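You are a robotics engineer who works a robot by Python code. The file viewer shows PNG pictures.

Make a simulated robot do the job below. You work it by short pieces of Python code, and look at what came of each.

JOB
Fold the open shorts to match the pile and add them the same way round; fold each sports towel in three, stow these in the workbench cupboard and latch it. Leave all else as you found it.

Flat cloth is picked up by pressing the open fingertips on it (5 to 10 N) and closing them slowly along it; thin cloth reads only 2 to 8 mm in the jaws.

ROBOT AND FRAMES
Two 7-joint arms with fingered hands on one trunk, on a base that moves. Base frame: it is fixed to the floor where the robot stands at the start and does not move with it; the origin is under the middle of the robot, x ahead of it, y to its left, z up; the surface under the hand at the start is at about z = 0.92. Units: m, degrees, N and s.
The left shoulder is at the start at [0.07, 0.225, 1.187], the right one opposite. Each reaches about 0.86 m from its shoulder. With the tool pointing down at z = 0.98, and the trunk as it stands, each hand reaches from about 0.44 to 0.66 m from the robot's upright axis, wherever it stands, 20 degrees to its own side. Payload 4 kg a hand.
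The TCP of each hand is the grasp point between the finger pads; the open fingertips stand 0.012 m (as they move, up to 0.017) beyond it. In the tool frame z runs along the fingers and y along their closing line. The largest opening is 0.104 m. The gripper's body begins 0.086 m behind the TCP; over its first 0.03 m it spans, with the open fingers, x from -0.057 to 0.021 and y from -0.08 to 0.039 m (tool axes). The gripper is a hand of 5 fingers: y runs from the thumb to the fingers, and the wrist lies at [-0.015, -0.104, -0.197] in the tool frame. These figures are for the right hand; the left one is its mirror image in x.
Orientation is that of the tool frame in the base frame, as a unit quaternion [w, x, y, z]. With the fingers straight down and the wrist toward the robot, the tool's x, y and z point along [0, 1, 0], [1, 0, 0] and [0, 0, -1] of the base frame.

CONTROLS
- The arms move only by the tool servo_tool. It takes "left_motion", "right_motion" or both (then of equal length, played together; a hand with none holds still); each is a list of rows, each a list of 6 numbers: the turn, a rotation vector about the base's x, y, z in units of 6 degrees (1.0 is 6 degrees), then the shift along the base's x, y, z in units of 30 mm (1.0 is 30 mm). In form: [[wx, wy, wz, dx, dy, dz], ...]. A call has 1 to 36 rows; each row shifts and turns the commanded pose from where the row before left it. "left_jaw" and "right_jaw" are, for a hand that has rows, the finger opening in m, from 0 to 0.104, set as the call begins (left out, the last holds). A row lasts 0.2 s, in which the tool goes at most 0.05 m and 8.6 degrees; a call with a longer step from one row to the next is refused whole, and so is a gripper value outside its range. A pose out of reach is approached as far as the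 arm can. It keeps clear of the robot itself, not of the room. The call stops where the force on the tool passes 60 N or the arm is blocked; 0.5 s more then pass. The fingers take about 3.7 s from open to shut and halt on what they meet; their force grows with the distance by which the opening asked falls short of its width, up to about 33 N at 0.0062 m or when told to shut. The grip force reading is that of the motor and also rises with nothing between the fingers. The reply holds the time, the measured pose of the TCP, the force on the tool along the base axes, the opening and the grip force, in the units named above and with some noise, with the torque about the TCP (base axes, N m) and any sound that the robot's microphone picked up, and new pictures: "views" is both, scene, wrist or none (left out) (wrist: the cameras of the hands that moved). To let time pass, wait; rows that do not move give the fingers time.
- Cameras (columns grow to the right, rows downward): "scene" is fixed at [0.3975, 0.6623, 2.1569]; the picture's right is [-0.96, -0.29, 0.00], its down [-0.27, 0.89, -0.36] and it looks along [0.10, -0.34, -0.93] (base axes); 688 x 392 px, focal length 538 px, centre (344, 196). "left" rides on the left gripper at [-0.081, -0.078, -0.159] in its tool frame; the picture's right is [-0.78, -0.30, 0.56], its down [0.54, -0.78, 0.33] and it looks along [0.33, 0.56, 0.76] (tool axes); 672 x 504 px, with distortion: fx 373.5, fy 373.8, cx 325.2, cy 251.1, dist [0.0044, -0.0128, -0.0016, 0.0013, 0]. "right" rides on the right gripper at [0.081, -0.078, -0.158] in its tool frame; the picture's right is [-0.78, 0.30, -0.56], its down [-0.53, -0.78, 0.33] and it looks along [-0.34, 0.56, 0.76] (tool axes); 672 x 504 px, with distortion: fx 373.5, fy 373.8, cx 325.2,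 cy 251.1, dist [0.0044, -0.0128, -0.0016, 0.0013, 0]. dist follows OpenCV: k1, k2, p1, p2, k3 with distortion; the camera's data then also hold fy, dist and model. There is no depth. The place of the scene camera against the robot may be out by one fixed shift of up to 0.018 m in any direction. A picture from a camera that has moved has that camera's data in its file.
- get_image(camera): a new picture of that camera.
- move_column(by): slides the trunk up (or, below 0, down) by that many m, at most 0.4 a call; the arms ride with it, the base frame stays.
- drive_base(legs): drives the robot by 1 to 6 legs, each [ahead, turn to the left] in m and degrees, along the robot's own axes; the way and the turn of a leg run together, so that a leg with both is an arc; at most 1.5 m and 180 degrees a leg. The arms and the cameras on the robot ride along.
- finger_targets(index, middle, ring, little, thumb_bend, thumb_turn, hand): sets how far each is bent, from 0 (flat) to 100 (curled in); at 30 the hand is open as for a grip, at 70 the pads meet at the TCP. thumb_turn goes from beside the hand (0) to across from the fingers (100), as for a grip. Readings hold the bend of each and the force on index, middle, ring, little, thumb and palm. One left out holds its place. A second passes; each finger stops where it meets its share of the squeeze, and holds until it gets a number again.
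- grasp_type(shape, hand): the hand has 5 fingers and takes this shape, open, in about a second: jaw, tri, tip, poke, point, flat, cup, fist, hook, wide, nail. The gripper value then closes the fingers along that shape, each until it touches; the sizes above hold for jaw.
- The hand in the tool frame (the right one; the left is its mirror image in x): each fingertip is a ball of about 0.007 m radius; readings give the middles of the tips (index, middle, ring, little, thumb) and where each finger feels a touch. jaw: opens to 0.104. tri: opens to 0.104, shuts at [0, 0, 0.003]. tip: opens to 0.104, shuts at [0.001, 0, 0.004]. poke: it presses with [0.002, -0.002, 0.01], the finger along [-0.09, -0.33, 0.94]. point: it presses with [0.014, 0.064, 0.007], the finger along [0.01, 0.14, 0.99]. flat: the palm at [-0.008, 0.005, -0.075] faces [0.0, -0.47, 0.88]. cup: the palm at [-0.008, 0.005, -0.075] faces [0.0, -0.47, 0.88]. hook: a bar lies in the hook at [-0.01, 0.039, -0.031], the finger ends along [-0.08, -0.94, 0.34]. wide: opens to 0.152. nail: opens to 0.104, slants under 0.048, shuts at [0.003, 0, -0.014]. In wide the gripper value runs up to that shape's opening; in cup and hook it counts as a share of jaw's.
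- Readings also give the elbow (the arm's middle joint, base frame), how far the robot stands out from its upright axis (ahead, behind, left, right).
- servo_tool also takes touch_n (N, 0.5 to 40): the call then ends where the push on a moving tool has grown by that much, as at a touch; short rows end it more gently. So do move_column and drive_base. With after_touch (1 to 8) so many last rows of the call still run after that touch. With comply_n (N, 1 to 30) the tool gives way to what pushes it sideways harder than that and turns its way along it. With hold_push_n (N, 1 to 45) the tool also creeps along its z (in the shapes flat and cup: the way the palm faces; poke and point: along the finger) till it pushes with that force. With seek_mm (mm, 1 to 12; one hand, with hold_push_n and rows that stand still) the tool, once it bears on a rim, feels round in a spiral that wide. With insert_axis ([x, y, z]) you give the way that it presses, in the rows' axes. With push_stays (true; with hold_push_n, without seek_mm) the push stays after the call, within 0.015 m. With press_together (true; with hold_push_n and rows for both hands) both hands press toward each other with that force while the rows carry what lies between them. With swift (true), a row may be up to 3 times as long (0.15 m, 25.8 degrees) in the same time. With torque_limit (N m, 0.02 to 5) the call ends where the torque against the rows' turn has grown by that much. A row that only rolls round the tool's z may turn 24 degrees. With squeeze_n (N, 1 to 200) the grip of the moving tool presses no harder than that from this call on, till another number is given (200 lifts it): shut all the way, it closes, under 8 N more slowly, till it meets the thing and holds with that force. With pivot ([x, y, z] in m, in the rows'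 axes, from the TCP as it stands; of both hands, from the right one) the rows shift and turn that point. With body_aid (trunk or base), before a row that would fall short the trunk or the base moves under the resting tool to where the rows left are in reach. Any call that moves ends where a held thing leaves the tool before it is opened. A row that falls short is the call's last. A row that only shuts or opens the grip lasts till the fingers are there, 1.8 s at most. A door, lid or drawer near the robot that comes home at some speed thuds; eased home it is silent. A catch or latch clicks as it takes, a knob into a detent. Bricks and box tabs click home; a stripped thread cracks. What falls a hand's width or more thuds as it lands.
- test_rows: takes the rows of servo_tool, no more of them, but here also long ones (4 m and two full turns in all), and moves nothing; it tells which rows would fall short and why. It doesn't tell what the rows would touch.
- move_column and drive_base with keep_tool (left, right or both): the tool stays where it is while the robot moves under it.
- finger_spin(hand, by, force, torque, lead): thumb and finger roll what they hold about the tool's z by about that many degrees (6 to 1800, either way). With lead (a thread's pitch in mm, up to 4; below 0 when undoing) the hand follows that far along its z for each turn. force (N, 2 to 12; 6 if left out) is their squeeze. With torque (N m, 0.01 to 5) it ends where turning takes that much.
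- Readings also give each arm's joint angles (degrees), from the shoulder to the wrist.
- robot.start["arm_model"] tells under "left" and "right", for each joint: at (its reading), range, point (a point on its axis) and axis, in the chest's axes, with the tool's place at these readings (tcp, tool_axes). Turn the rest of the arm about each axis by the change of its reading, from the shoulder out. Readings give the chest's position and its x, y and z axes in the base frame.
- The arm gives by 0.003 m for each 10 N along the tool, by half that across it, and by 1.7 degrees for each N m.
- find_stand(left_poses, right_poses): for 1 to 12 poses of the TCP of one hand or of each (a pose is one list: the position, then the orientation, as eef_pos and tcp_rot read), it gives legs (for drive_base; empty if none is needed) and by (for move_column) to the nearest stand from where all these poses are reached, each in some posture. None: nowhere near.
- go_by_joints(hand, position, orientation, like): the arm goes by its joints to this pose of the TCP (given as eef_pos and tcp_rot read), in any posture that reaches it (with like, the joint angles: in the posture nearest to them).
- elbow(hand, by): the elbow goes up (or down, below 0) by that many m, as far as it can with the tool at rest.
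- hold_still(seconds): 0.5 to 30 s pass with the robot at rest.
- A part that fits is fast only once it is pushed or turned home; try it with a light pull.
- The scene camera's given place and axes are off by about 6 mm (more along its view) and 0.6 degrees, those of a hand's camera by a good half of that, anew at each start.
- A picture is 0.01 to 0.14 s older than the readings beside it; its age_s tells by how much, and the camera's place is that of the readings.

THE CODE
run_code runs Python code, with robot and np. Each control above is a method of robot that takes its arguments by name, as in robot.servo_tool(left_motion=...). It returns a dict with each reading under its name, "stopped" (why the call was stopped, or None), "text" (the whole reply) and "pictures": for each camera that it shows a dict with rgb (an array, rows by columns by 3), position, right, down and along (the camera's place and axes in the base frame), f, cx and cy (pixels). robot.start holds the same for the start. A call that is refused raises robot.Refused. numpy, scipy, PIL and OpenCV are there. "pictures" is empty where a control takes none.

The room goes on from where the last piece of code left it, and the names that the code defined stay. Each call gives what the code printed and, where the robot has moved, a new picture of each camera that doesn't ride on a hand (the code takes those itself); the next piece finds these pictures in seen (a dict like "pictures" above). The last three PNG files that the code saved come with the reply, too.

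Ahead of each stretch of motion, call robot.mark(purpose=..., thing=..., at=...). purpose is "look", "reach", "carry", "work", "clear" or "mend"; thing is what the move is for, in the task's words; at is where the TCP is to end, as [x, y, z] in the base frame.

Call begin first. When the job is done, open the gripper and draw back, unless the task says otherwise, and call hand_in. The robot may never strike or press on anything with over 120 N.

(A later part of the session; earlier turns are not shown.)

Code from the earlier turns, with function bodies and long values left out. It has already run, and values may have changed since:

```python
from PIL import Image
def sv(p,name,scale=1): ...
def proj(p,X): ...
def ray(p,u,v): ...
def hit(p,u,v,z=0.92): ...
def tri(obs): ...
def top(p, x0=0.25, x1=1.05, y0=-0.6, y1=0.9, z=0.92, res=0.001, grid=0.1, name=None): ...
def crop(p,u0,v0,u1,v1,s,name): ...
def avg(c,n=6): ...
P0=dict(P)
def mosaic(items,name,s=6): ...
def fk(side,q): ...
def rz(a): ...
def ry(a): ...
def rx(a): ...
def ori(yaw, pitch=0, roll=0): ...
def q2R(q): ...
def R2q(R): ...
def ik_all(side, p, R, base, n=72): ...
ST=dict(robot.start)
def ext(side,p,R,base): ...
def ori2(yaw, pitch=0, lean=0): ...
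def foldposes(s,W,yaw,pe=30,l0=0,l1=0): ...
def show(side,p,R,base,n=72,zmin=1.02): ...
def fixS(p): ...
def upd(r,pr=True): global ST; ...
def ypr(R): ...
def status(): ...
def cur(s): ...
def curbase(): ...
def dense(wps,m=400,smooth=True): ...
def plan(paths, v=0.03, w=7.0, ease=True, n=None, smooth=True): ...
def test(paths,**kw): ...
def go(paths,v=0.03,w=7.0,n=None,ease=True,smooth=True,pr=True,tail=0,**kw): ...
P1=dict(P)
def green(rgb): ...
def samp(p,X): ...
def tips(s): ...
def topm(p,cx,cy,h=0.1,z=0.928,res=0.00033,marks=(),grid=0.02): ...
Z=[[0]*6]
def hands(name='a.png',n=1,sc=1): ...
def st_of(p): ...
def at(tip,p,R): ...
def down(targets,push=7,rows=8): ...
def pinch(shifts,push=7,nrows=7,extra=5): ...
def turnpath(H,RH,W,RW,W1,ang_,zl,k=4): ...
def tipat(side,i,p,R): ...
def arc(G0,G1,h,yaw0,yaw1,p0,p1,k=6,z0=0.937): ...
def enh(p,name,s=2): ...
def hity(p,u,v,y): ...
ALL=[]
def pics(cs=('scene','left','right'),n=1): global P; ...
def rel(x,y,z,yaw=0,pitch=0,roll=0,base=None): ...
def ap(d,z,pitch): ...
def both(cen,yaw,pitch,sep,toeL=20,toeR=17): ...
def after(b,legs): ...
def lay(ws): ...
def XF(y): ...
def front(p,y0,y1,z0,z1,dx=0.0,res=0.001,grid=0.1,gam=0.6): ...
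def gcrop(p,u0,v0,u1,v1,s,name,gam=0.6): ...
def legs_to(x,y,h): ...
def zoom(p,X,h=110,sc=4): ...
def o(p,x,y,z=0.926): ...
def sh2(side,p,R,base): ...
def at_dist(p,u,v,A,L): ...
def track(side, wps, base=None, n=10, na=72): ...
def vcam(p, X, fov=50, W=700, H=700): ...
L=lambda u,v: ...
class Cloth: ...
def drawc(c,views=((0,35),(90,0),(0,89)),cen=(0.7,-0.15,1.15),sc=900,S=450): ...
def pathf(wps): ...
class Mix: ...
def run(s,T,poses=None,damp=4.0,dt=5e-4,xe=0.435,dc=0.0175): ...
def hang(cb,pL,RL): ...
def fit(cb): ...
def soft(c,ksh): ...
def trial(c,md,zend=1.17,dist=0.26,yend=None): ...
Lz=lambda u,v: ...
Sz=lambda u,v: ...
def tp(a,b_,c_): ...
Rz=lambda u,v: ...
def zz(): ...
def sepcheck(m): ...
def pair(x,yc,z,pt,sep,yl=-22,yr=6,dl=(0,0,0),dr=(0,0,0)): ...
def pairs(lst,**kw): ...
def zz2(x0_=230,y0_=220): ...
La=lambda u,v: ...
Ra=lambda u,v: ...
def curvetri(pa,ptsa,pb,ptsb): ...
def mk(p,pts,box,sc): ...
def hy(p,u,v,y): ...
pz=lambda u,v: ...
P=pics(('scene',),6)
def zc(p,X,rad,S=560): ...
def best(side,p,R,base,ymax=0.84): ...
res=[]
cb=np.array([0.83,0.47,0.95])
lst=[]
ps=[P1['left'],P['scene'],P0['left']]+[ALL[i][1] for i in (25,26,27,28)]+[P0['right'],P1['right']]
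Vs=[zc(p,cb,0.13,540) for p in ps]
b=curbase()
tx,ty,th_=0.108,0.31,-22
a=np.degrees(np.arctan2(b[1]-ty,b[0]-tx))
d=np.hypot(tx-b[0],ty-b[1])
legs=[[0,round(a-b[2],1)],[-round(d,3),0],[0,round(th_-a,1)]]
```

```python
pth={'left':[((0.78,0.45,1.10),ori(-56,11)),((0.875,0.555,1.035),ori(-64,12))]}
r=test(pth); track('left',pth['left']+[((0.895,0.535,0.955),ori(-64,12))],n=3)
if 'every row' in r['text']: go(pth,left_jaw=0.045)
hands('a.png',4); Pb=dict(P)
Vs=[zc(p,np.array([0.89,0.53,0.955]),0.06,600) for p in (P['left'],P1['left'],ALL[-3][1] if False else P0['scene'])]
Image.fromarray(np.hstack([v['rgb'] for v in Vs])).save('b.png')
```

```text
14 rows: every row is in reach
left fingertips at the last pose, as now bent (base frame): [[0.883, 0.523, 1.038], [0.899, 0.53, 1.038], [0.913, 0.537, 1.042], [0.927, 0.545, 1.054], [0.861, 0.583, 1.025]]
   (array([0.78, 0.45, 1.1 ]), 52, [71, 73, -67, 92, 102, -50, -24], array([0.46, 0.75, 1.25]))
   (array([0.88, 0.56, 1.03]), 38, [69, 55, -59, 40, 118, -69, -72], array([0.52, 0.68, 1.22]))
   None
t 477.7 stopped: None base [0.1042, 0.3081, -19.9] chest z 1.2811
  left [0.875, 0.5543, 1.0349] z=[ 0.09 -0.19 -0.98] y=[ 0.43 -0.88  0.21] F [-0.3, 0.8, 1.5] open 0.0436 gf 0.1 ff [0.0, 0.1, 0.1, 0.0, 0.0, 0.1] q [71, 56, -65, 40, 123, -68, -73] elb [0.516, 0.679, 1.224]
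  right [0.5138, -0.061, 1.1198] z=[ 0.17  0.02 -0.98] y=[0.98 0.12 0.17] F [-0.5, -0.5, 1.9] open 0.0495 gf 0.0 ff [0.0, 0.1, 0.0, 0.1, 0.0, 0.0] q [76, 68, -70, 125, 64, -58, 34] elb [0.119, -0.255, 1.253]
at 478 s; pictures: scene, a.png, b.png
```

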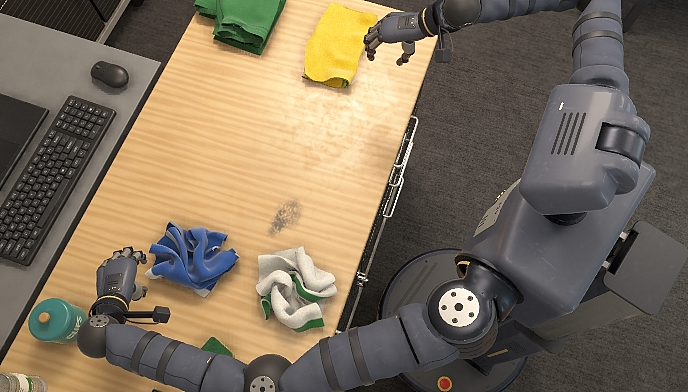

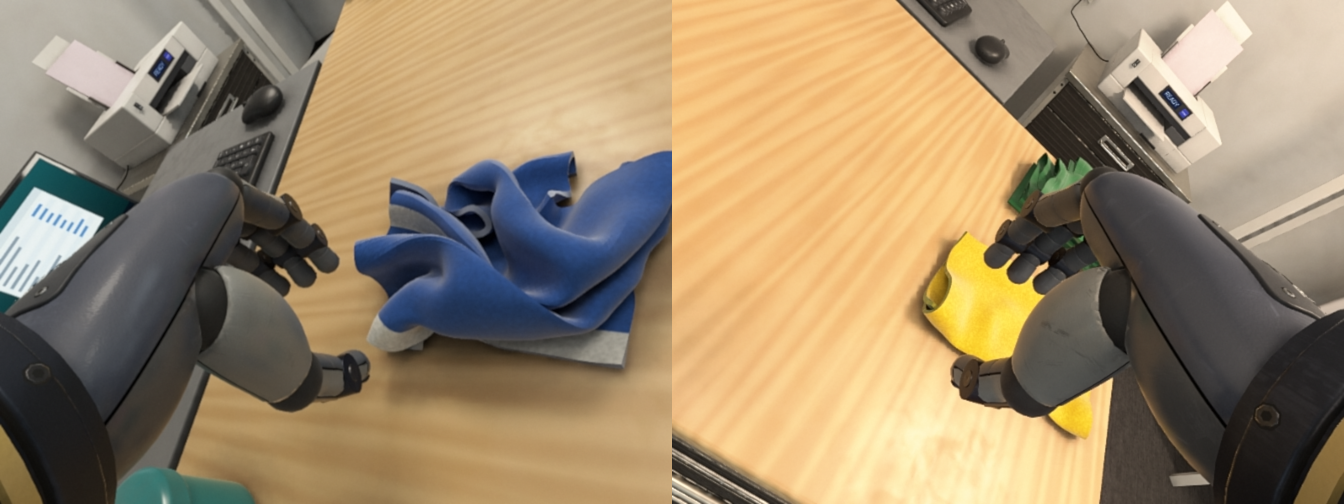

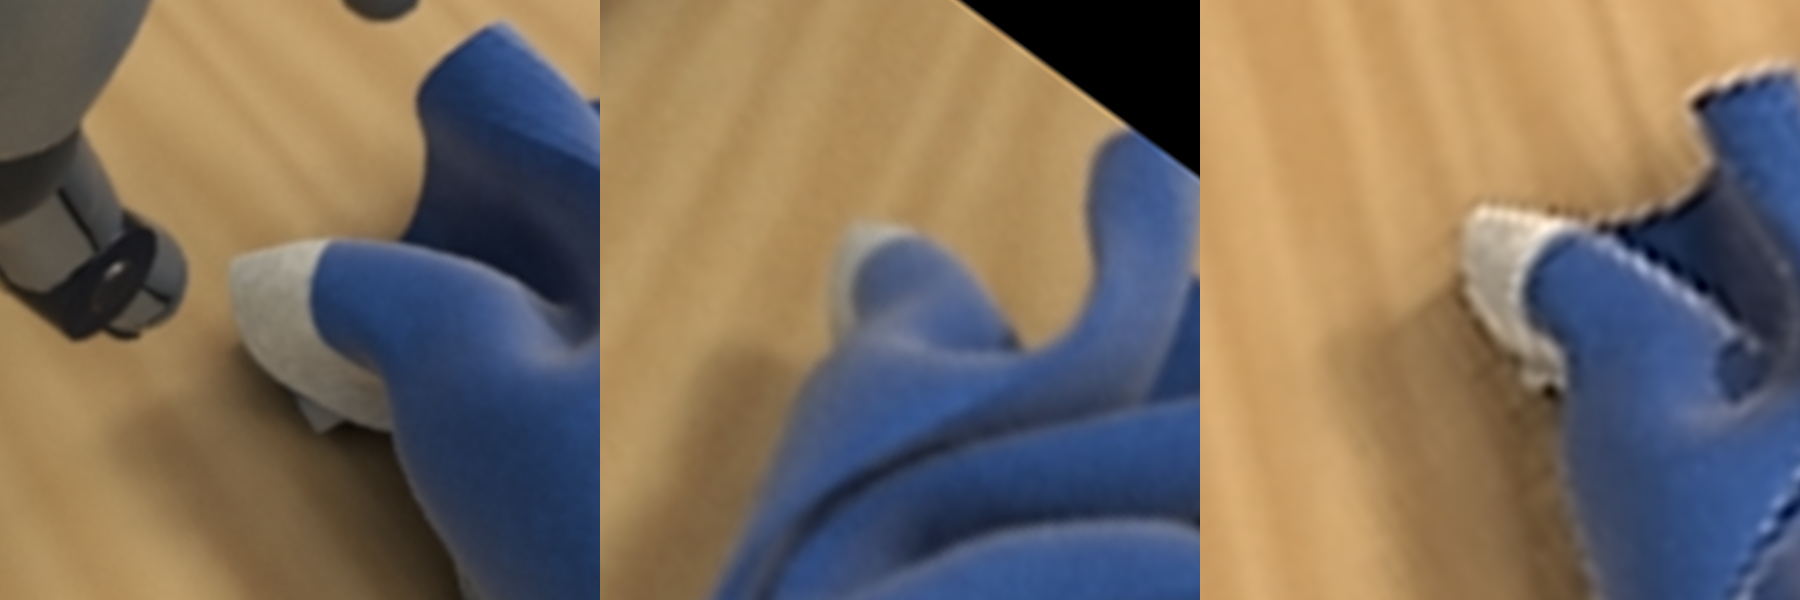

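```python
V=Vs
print('B',tri([(V[0],232,262),(V[1],248,228),(V[2],272,210)]))
print('stripe in',tri([(V[0],327,240),(V[1],312,230),(V[2],380,228)]))
print('tri tip',tri([(V[0],320,433),(V[2],330,387)]))
f0=lambda u,v:(V[0],u,v); f1=lambda u,v:(V[1],u,v); f2=lambda u,v:(V[2],u,v)
print('short edge'); curvetri(f0,[(236,310),(255,355),(300,395),(360,425)],f2,[(272,210),(264,250),(280,295),(310,345),(345,380),(365,395)])
print('stripe inner line'); curvetri(f0,[(312,290),(325,335),(370,370)],f2,[(380,228),(340,250),(322,285),(335,320),(368,345)])
print('next fold tip',tri([(V[0],497,26),(V[2],590,70)]),tri([(V[0],418,95),(V[2],492,105)]))
print('A',tri([(P['left'],623,365),o(P0['scene'],0.766,0.552,0.935),o(P1['left'],0.762,0.548,0.935)]))
```

```text
B (array([0.90191737, 0.5380951 , 0.96423501]), [0.002486654844422223, 0.005764906927011217, 0.007777999390013429])
stripe in (array([0.88981633, 0.52160413, 0.97372233]), [0.0038239116891688185, 0.005728889510982084, 0.009166553594272034])
tri tip (array([0.89509407, 0.52163969, 0.89001231]), [0.0007779683169831002, 0.0007779683169829845])
short edge
   (236, 310) [0.916 0.531 0.923] 0.0
   (255, 355) [0.912 0.529 0.908] 0.0
   (300, 395) [0.899 0.524 0.903] 0.0
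   (360, 425) [0.887 0.516 0.9  ] 0.0011
stripe inner line
   (312, 290) [0.919 0.508 0.91 ] 0.0
   (325, 335) [0.893 0.522 0.933] 0.0
   (370, 370) [0.888 0.515 0.922] 0.0022
next fold tip (array([0.91480616, 0.46356331, 0.9757758 ]), [0.0001986545475595432, 0.00019865454755961864]) (array([0.91693775, 0.48247762, 0.96421792]), [0.0004322558200048461, 0.00043225582000469825])
A (array([0.7633346 , 0.549262  , 0.93520172]), [0.0025418826707972303, 0.0036980098671808162, 0.0015210385164049916])
at 478 s; pictures: none, as the robot has not moved
```

```python
P=pics(('scene',),6)
cB=np.array([0.90,0.535,0.955])
prev=[p for c_,p in ALL if c_=='left' and np.linalg.norm(p['position']-[0.52,0.33,1.26])<0.06][-1]; print(prev['position'],Pb['left']['position'])
Vs=[zc(p,cB,0.05,450) for p in (Pb['left'],P1['left'],P['scene'],prev)]
Image.fromarray(np.hstack([v['rgb'] for v in Vs])).save('b.png')
```

```text
[0.5275 0.3492 1.2629] [0.7533 0.6192 1.1743]
at 478 s; pictures: b.png
```

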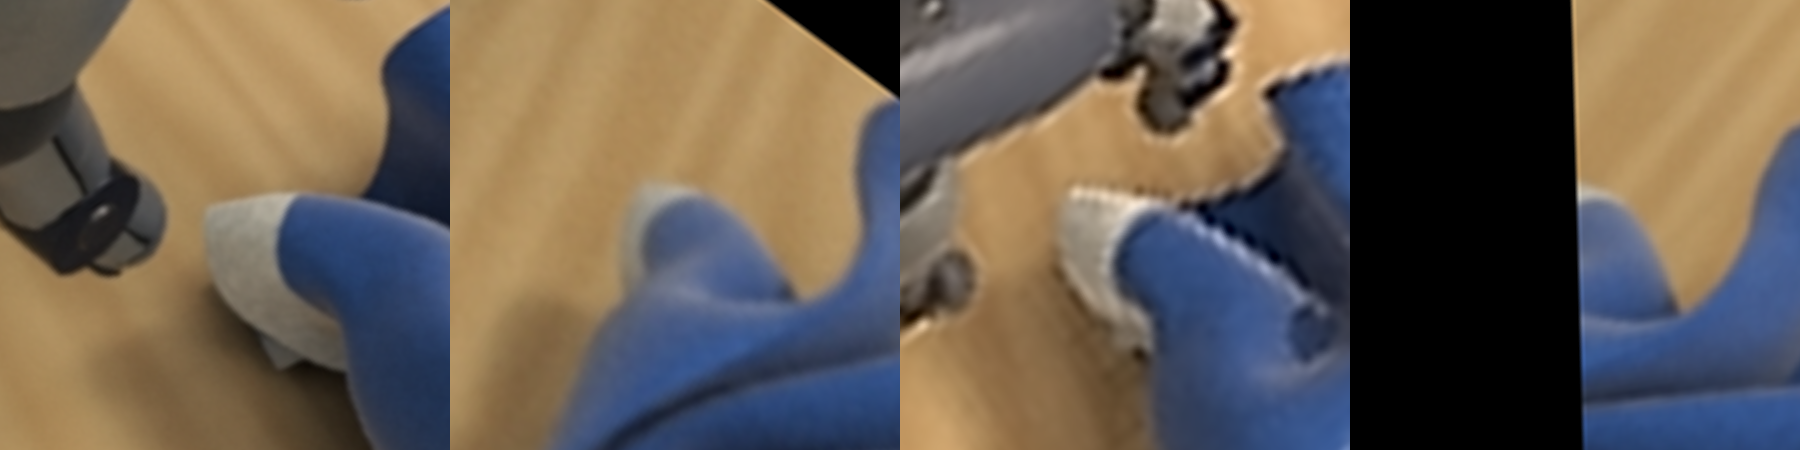

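```python
V=Vs; f0=lambda u,v:(V[0],u,v); f1=lambda u,v:(V[1],u,v); f2=lambda u,v:(V[2],u,v)
print('B',tri([f0(208,207),f1(188,188),f2(170,190)]),tri([f0(208,207),f1(188,188)]))
print('stripe in',tri([f0(298,194),f1(245,192),f2(258,205)]),tri([f0(298,194),f1(245,192)]))
print('tri tip',tri([f0(280,368),f2(215,345)]))
print('short edge'); curvetri(f1,[(175,215),(170,250),(175,290)],f0,[(208,207),(208,245),(228,290),(265,335),(310,362),(345,372)])
print('stripe line'); curvetri(f1,[(205,210),(193,240),(195,275)],f0,[(298,194),(280,235),(285,275),(315,303),(340,315)])
T=tips('left'); print(T[0],T[4],proj(V[2],T[0]).round(),proj(V[2],T[4]).round(),proj(V[0],T[4]).round())
```

```text
B (array([0.90381342, 0.54275551, 0.96268246]), [0.004946057297413592, 0.002171420612255996, 0.004900759298869201]) (array([0.89625223, 0.54151529, 0.96757537]), [0.0012757624711438088, 0.001275762471143858])
stripe in (array([0.89112312, 0.52703526, 0.97247716]), [0.004133352183971225, 0.0013920368593132828, 0.004339369691676628]) (array([0.8851091 , 0.52638287, 0.97598235]), [0.00036344504402683264, 0.0003634450440264194])
tri tip (array([0.87089538, 0.54251715, 0.94791352]), [0.0048223917349999035, 0.004822391734999859])
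short edge
   (175, 215) [0.891 0.544 0.962] 0.0
   (170, 250) [0.885 0.543 0.957] 0.0
   (175, 290) [0.88  0.541 0.95 ] 0.0
stripe line
   (205, 210) [0.879 0.534 0.973] 0.0
   (193, 240) [0.875 0.535 0.968] 0.0
   (195, 275) [0.868 0.533 0.965] 0.0
[0.8824 0.5258 1.0376] [0.8624 0.5805 1.0254] [291. 131.] [ 64. 305.] [ 87. 230.]
at 478 s; pictures: none, as the robot has not moved
```

```python
Rl=ori(-62,40); print(ST['left_fingertips'][4])
pth={'left':[((0.882,0.555,1.0),ori(-63,28)),tipat('left',4,(0.888,0.568,0.942),Rl)]}
nxt=[tipat('left',4,(0.893,0.535,0.94),Rl),tipat('left',4,(0.884,0.526,0.956),Rl),tipat('left',4,(0.882,0.531,0.98),Rl)]
r=test({'left':pth['left']+nxt},v=0.015)
if 'every row' in r['text']: go(pth,v=0.02)
hands('a.png',3); TL=tips('left'); print(TL)
Image.fromarray(mk(P['left'],[TL[4],(0.897,0.542,0.966),(0.886,0.526,0.975),(0.88,0.541,0.95),(0.893,0.535,0.94)],(230,200,500,470),4)).save('b.png')
```

```text
[0.0003, -0.0304, 0.0031]
13 rows: left hand would fall short: row 6, 7 (row 6: the arm is stretched; short by 0.014 m and 4.0 degrees; another posture of the arm reaches the last pose; with body_aid the robot looks for a place from which the rows are in reach)
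left fingertips at the last pose, as now bent (base frame): [[0.898, 0.487, 1.017], [0.913, 0.495, 1.018], [0.926, 0.504, 1.022], [0.937, 0.517, 1.032], [0.882, 0.531, 0.981]]
[[0.8824 0.5258 1.0376]
 [0.8978 0.5328 1.0368]
 [0.9126 0.5392 1.0416]
 [0.9264 0.5469 1.0535]
 [0.8624 0.5805 1.0254]]
at 478 s; pictures: scene, a.png, b.png
```

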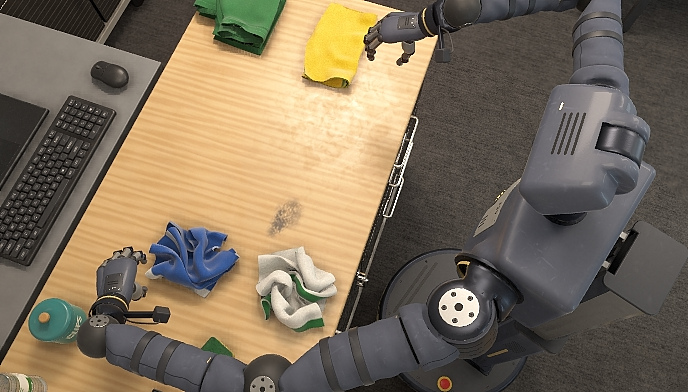

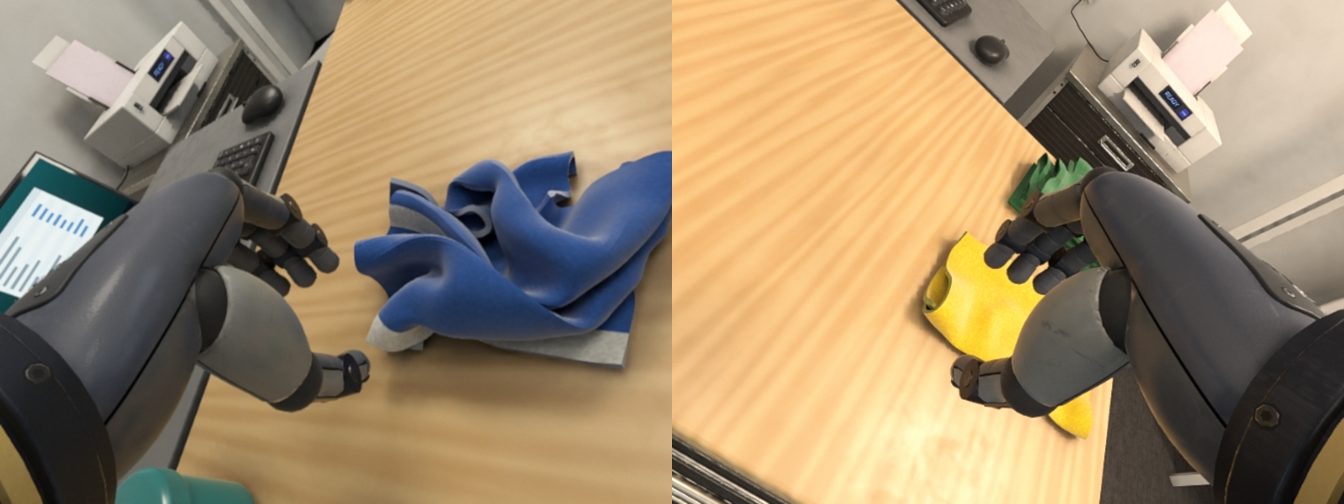

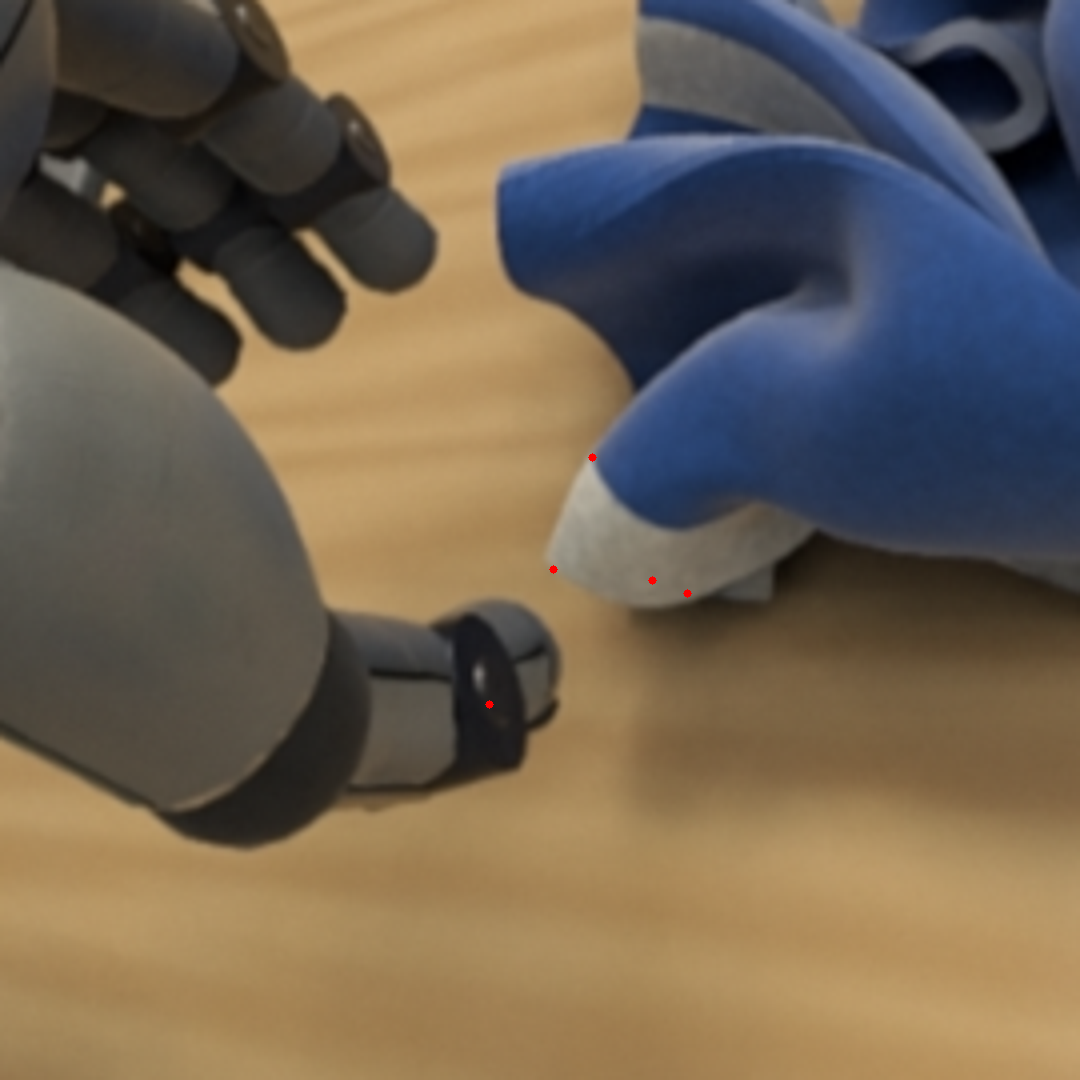

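```python
for yw in (-57,-53):
    Rl=ori(yw,40)
    pth={'left':[((0.878,0.555,1.0),ori(yw-3,30)),tipat('left',4,(0.885,0.566,0.942),Rl)]}
    nxt=[tipat('left',4,(0.893,0.535,0.94),Rl),tipat('left',4,(0.884,0.526,0.956),Rl),tipat('left',4,(0.882,0.531,0.98),Rl)]
    r=test({'left':pth['left']+nxt},v=0.015)
    if 'every row' in r['text']: go(pth,v=0.02); break
hands('a.png',3); TL=tips('left'); print(TL)
Image.fromarray(mk(P['left'],[TL[4],(0.897,0.542,0.966),(0.886,0.526,0.975),(0.88,0.541,0.95),(0.893,0.535,0.94)],(230,200,500,470),4)).save('b.png')
```

```text
13 rows: every row is in reach
left fingertips at the last pose, as now bent (base frame): [[0.902, 0.489, 1.017], [0.916, 0.498, 1.018], [0.929, 0.508, 1.022], [0.938, 0.522, 1.032], [0.882, 0.531, 0.981]]
t 479.6 stopped: None base [0.1042, 0.3081, -19.9] chest z 1.2821
  left [0.896, 0.5484, 0.9636] z=[ 0.35 -0.53 -0.77] y=[ 0.42 -0.65  0.64] F [-1.1, 2.2, -1.4] open 0.0436 gf 0.0 ff [0.0, 0.1, 0.1, 0.0, 0.0, 0.0] q [56, 43, -34, 11, 136, -72, -105] elb [0.524, 0.624, 1.156]
  right [0.5136, -0.0608, 1.1198] z=[ 0.17  0.02 -0.98] y=[0.98 0.12 0.17] F [-0.1, -0.6, 2.7] open 0.0495 gf 0.0 ff [0.1, 0.1, 0.0, 0.0, 0.0, 0.0] q [76, 68, -70, 125, 64, -57, 34] elb [0.119, -0.255, 1.253]
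[[0.9044 0.5247 0.9792]
 [0.9189 0.5332 0.9788]
 [0.9311 0.5435 0.9833]
 [0.9413 0.5571 0.9938]
 [0.8846 0.5665 0.9418]]
at 480 s; pictures: scene, a.png, b.png
```

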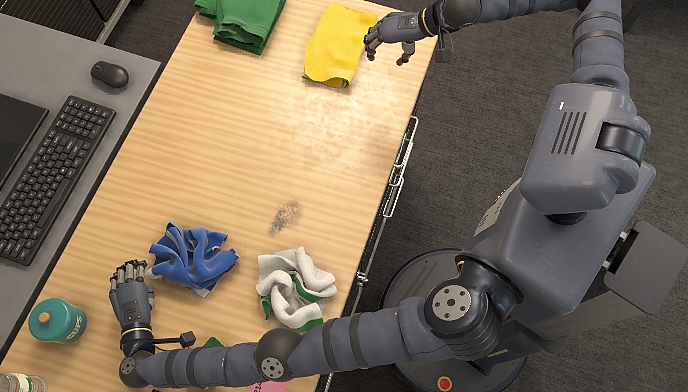

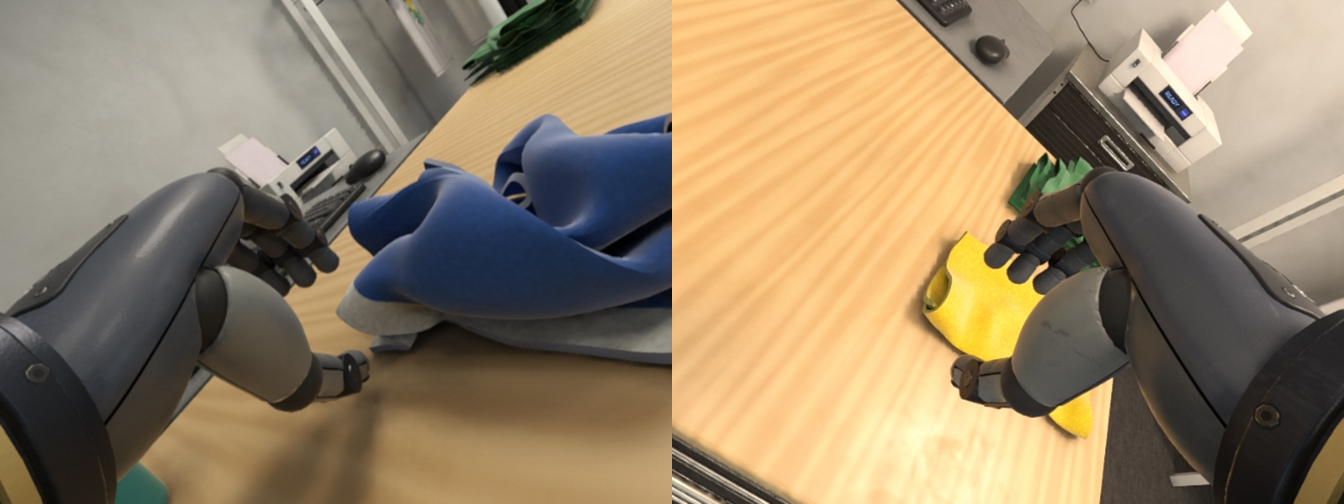

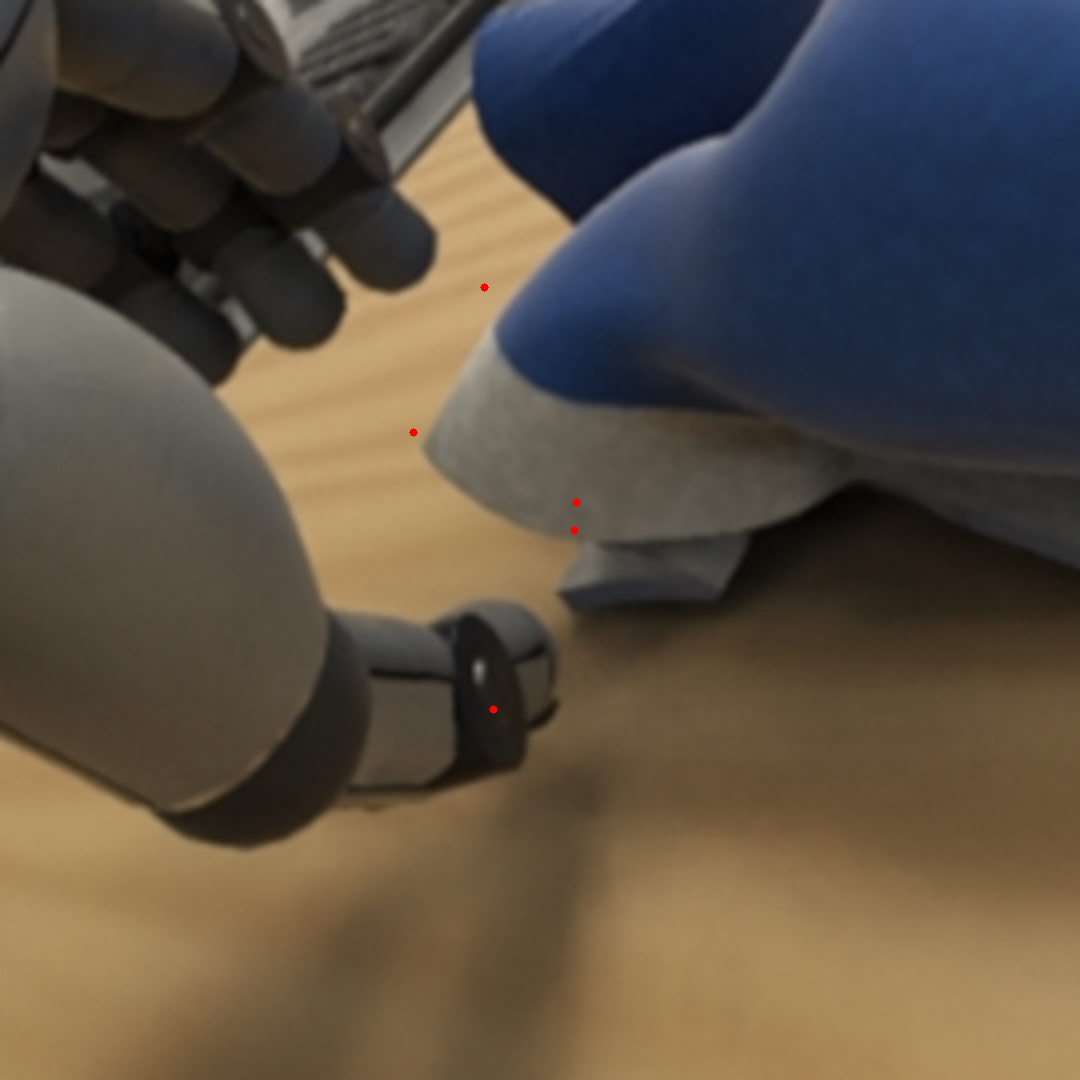

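```python
g1=lambda u,v:(Pb['left'],230+u/4-.5,200+v/4-.5); g2=lambda u,v:(P['left'],230+u/4-.5,200+v/4-.5)
print(P['left']['position'])
print('apex',tri([g1(548,558),g2(425,450)])); print('stripe in',tri([g1(590,462),g2(497,335)])); print('low tip',tri([g1(770,600),g2(720,598)]))
print('low left',hit(P['left'],*g2(560,595)[1:],0.927),hit(P['left'],*g2(720,598)[1:],0.927))
print('dome lower'); curvetri(g2,[(490,505),(570,538),(660,542),(750,528),(850,485)],g1,[(548,558),(590,592),(650,608),(700,597),(770,565),(815,530)])
print('A edge'); [print(hit(P['left'],u,v,0.928).round(3)) for u,v in ((447,321),(470,331),(500,343),(560,352),(670,358))]
P=pics(('left',),8)
im=np.array(Image.fromarray(P['left']['rgb'][260:380,320:540]).resize((1760,960),Image.BICUBIC)); Image.fromarray((255*(im/255.)**0.55).astype(np.uint8)).save('b.png')
```

```text
[0.7387 0.6408 1.0358]
apex (array([0.90259954, 0.53821181, 0.96042826]), [0.0005490227093362037, 0.0005490227093363273])
stripe in (array([0.89272057, 0.52334135, 0.9662767 ]), [0.0007350700500069724, 0.0007350700500069958])
low tip (array([0.87726759, 0.53444716, 0.92558418]), [0.0005174733002912532, 0.0005174733002911284])
low left [0.9079845  0.53411246 0.927     ] [0.87583937 0.53618647 0.927     ]
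dome lower
   (490, 505) [0.894 0.542 0.952] 0.0
   (570, 538) [0.887 0.541 0.944] 0.0
   (660, 542) [0.88  0.535 0.936] 0.0
   (750, 528) [0.873 0.528 0.93 ] 0.0
   (850, 485) [0.866 0.52  0.927] 0.0032
A edge
[0.859 0.519 0.928]
[0.843 0.528 0.928]
[0.826 0.536 0.928]
[0.802 0.542 0.928]
[0.772 0.546 0.928]
at 480 s; pictures: b.png
```

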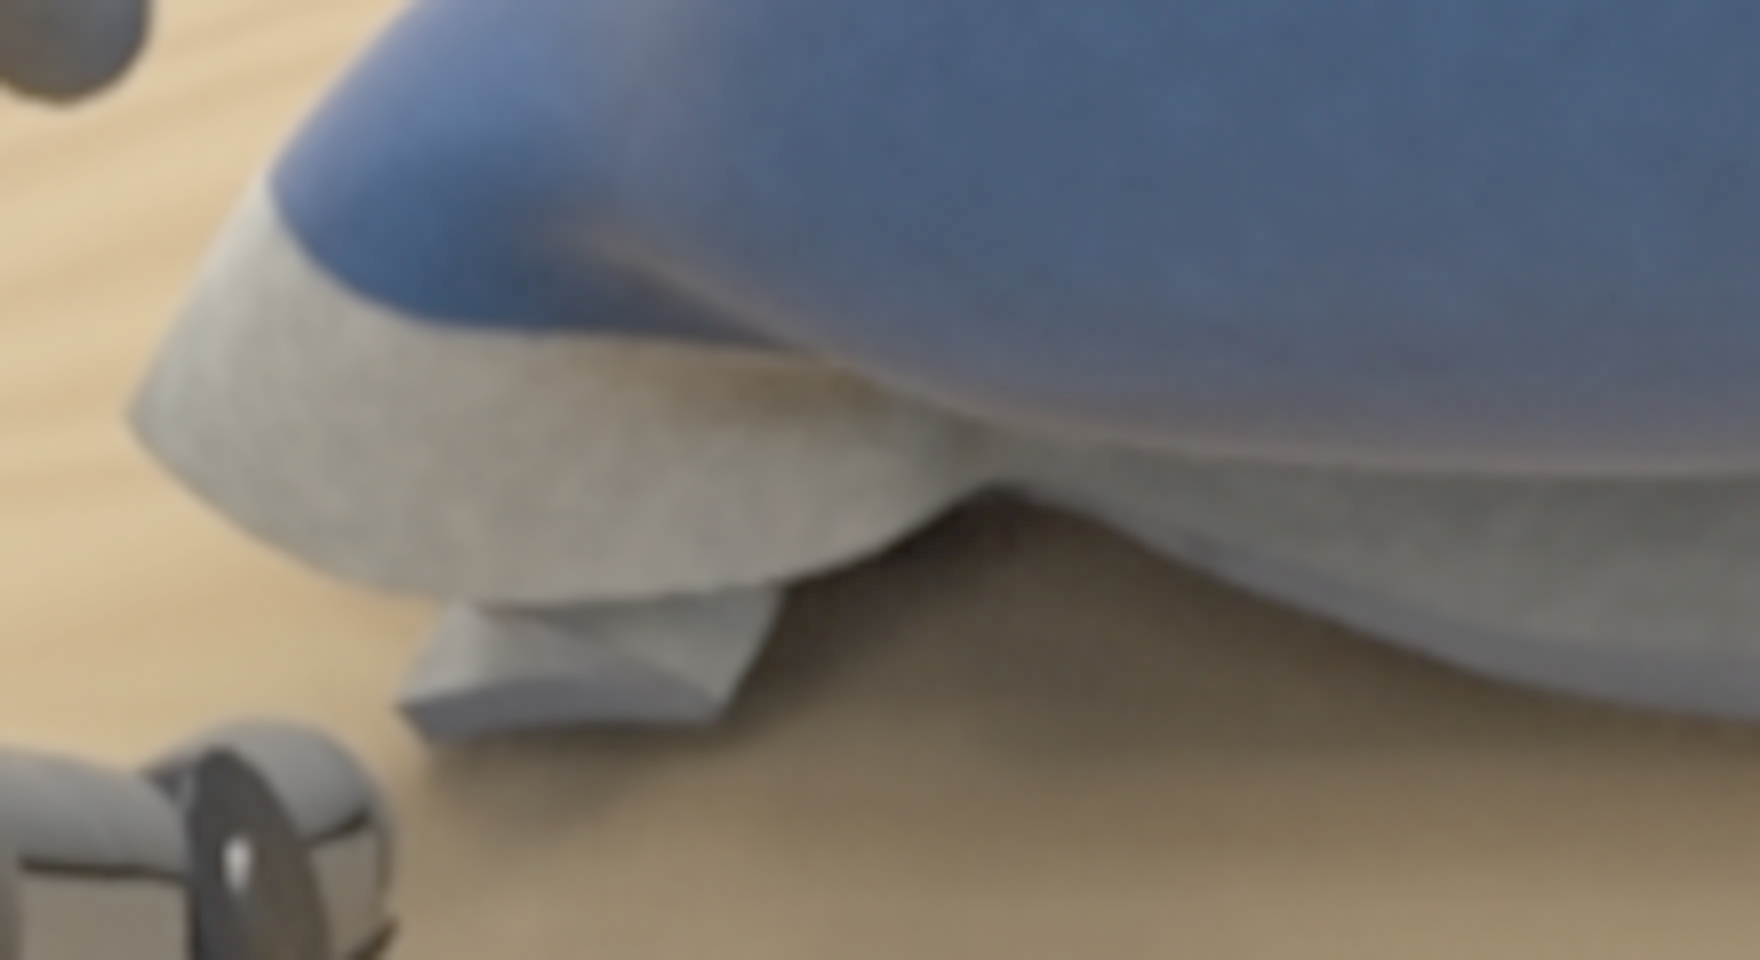

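```python
robot.mark(purpose='reach',thing='blue sports towel, striped edge',at=[0.888,0.519,0.952])
Rl=ori(-44,20)
pth={'left':[((0.895,0.53,0.964),ori(-50,30)),((0.889,0.519,0.952),Rl)]}
r=test(pth,v=0.01,w=5)
if 'every row' in r['text']:
    go(pth,v=0.01,w=5,pr=False); hands('c.png',1)
    upd(robot.servo_tool(left_motion=Z*10,left_jaw=0.0))
hands('a.png',2); zz2()
```

```text
7 rows: every row is in reach
left fingertips at the last pose, as now bent (base frame): [[0.906, 0.495, 0.958], [0.917, 0.507, 0.958], [0.928, 0.519, 0.963], [0.938, 0.532, 0.975], [0.87, 0.538, 0.939]]
t 485.4 stopped: None base [0.1042, 0.3081, -19.9] chest z 1.2822
  left [0.8895, 0.5198, 0.9527] z=[ 0.25 -0.23 -0.94] y=[ 0.67 -0.65  0.35] F [-0.4, 0.3, -0.2] open 0.0 gf 32.7 ff [0.0, 0.0, 0.1, 0.1, 0.0, 0.0] q [49, 58, -53, 57, 120, -35, -59] elb [0.481, 0.699, 1.167]
  right [0.5137, -0.0609, 1.1199] z=[ 0.17  0.02 -0.98] y=[0.98 0.12 0.17] F [2.2, -0.2, 2.5] open 0.0495 gf 0.0 ff [0.1, 0.0, 0.0, 0.1, 0.1, 0.0] q [76, 68, -70, 125, 64, -57, 34] elb [0.119, -0.255, 1.253]
at 485 s; pictures: scene, c.png, a.png, b.png
```

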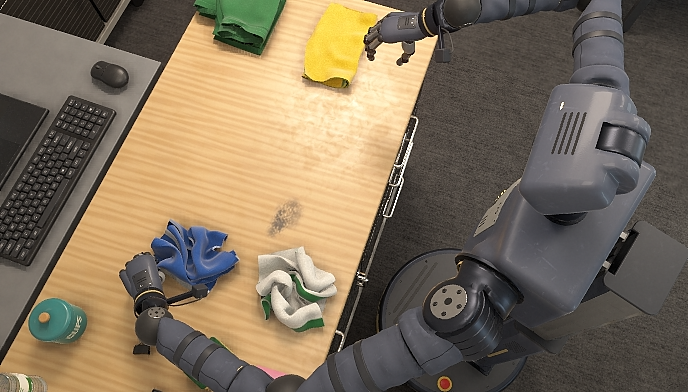

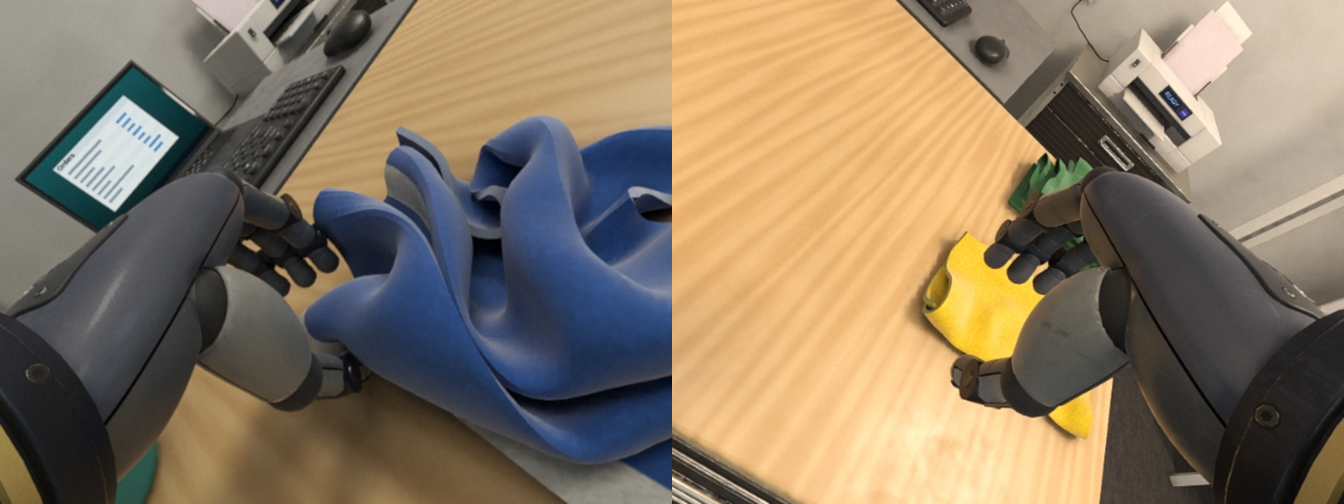

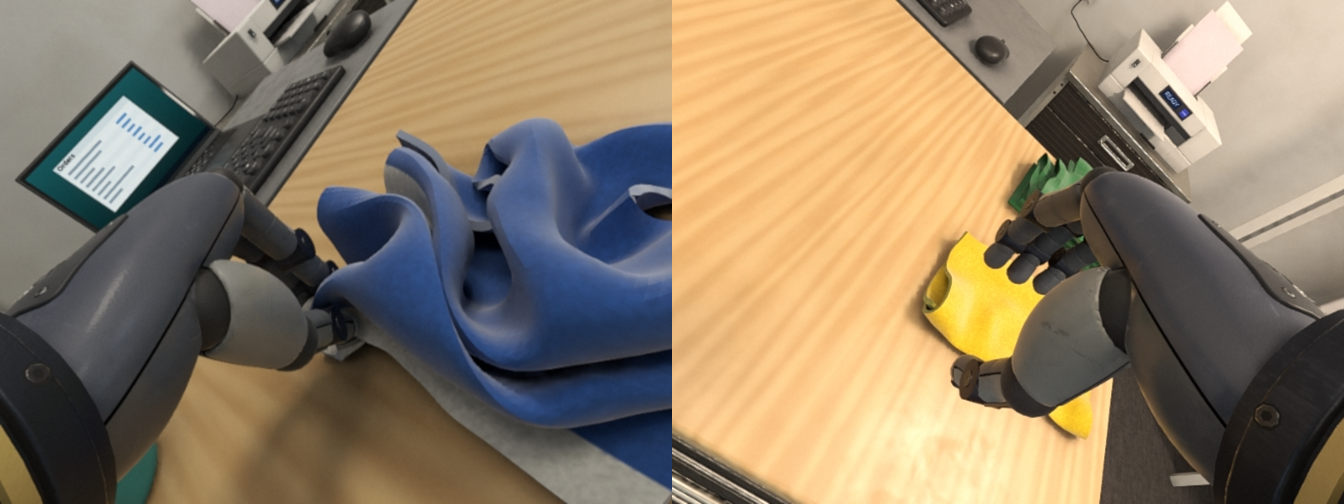

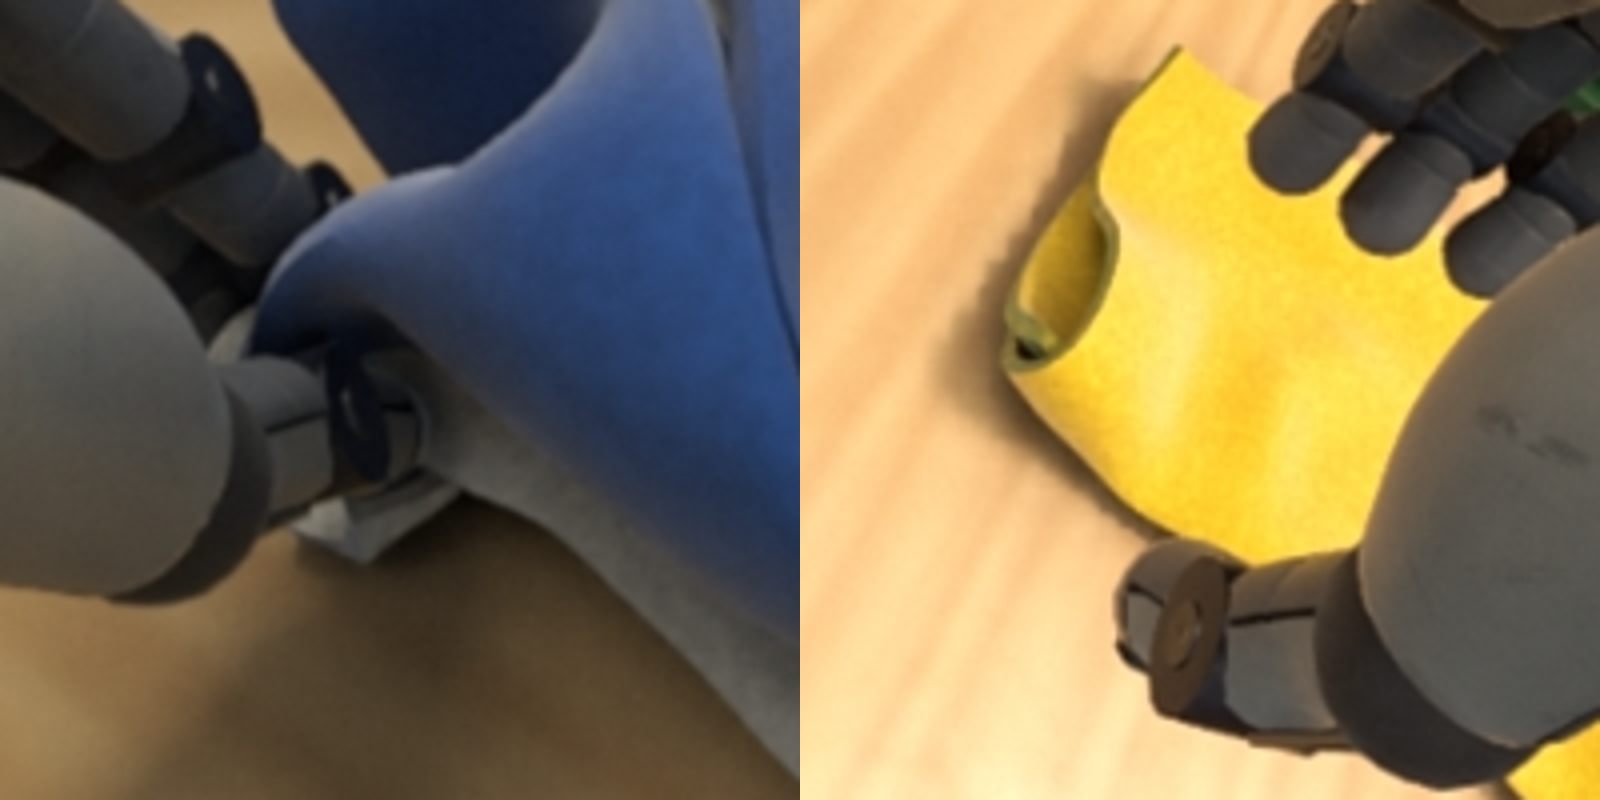

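```python
Lw=[((0.885,0.515,1.05),ori(-46,16)),((0.85,0.44,1.20),ori(-62,10)),((0.80,0.31,1.25),ori(-88,6)),((0.74,0.19,1.22),ori(-112,5))]
Rw=[((0.52,-0.06,1.12),ori(6,9,4)),((0.55,-0.06,1.12),ori(0,6,18)),((0.60,-0.05,1.115),ori(-8,2,36)),((0.65,-0.02,1.11),ori(-12,0,52))]
track('left',Lw,n=4); track('right',Rw,n=3)
r=test({'left':Lw,'right':Rw},v=0.022,w=6)
robot.mark(purpose='carry',thing='blue sports towel, to the free area',at=[0.74,0.19,1.22])
if 'every row' in r['text']: go({'left':Lw,'right':Rw},v=0.022,w=6,tail=2,right_jaw=0.03)
hands('a.png',2,sc=1.4)
```

```text
(array([0.89, 0.52, 1.05]), 58, [61, 62, -56, 64, 106, -46, -41], array([0.49, 0.71, 1.21]))
   (array([0.85, 0.44, 1.2 ]), 41, [82, 55, -57, 64, 101, -74, -36], array([0.53, 0.67, 1.27]))
   (array([0.8 , 0.31, 1.25]), 27, [92, 37, -60, 54, 106, -88, -47], array([0.57, 0.58, 1.3 ]))
   (array([0.74, 0.19, 1.22]), 23, [92, 21, -63, 48, 110, -92, -60], array([0.58, 0.49, 1.3 ]))
   (array([ 0.53, -0.06,  1.12]), 24, [78, 67, -73, 120, 72, -54, 36], array([ 0.13, -0.26,  1.26]))
   (array([ 0.58, -0.05,  1.12]), 40, [80, 61, -78, 104, 89, -45, 37], array([ 0.16, -0.25,  1.25]))
   (array([ 0.65, -0.02,  1.11]), 55, [75, 51, -79, 89, 109, -33, 32], array([ 0.21, -0.23,  1.23]))
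28 rows: every row is in reach
left fingertips at the last pose, as now bent (base frame): [[0.731, 0.184, 1.215], [0.748, 0.18, 1.216], [0.766, 0.179, 1.219], [0.779, 0.172, 1.231], [0.743, 0.197, 1.215]]
right fingertips at the last pose, as now bent (base frame): [[0.683, -0.02, 1.112], [0.68, -0.03, 1.099], [0.679, -0.043, 1.089], [0.676, -0.061, 1.084], [0.618, -0.01, 1.108]]
t 491.5 stopped: None base [0.1042, 0.3081, -19.9] chest z 1.2826
  left [0.7393, 0.1884, 1.2187] z=[-0.04 -0.08 -1.  ] y=[-0.37 -0.92  0.09] F [0.4, 1.6, 0.2] open 0.0 gf 33.2 ff [0.0, 0.1, 0.1, 0.0, 0.0, 0.0] q [91, 21, -62, 48, 110, -92, -60] elb [0.577, 0.484, 1.299]
  right [0.6496, -0.0203, 1.1095] z=[ 0.16  0.77 -0.62] y=[ 0.98 -0.21 -0.  ] F [-0.6, -0.4, 0.5] open 0.0297 gf 0.0 ff [0.0, 0.1, 0.0, 0.0, 0.0, 0.1] q [65, 49, -64, 89, 100, -40, 35] elb [0.21, -0.2231, 1.1941]
at 494 s; pictures: scene, a.png
```

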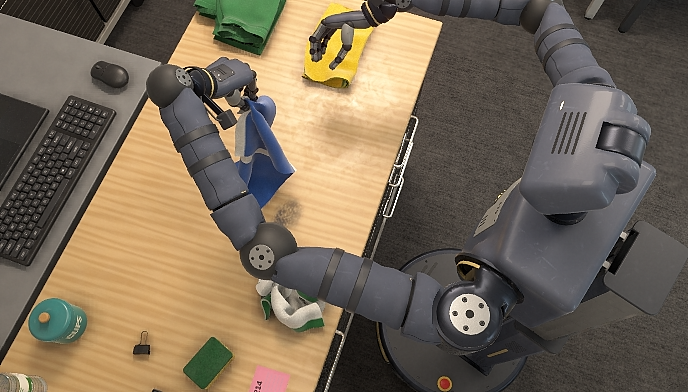

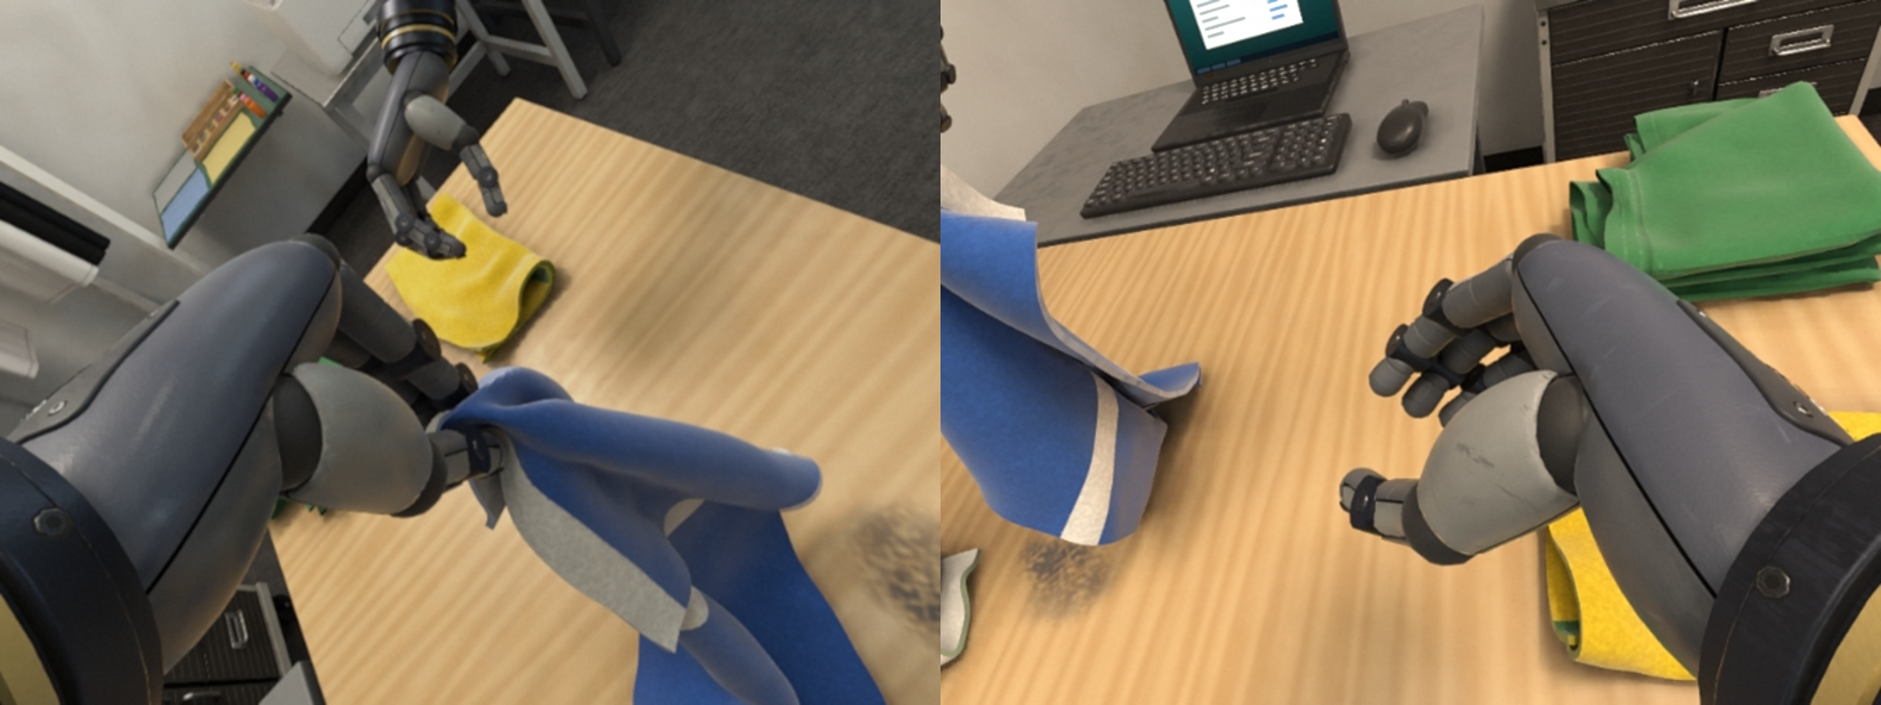

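```python
P=pics(('scene','left','right'),4)
cc=np.array([0.74,0.22,1.11])
Vs=[zc(P['left'],cc,0.16,620),zc(P['right'],cc,0.16,620),zc(P['scene'],cc,0.16,620)]
Image.fromarray(np.hstack([v['rgb'] for v in Vs])).save('b.png'); print([v['position'].round(2) for v in Vs])
```

```text
[array([0.7 , 0.31, 1.37]), array([ 0.56, -0.08,  1.27]), array([0.4 , 0.68, 2.16])]
at 494 s; pictures: b.png
```

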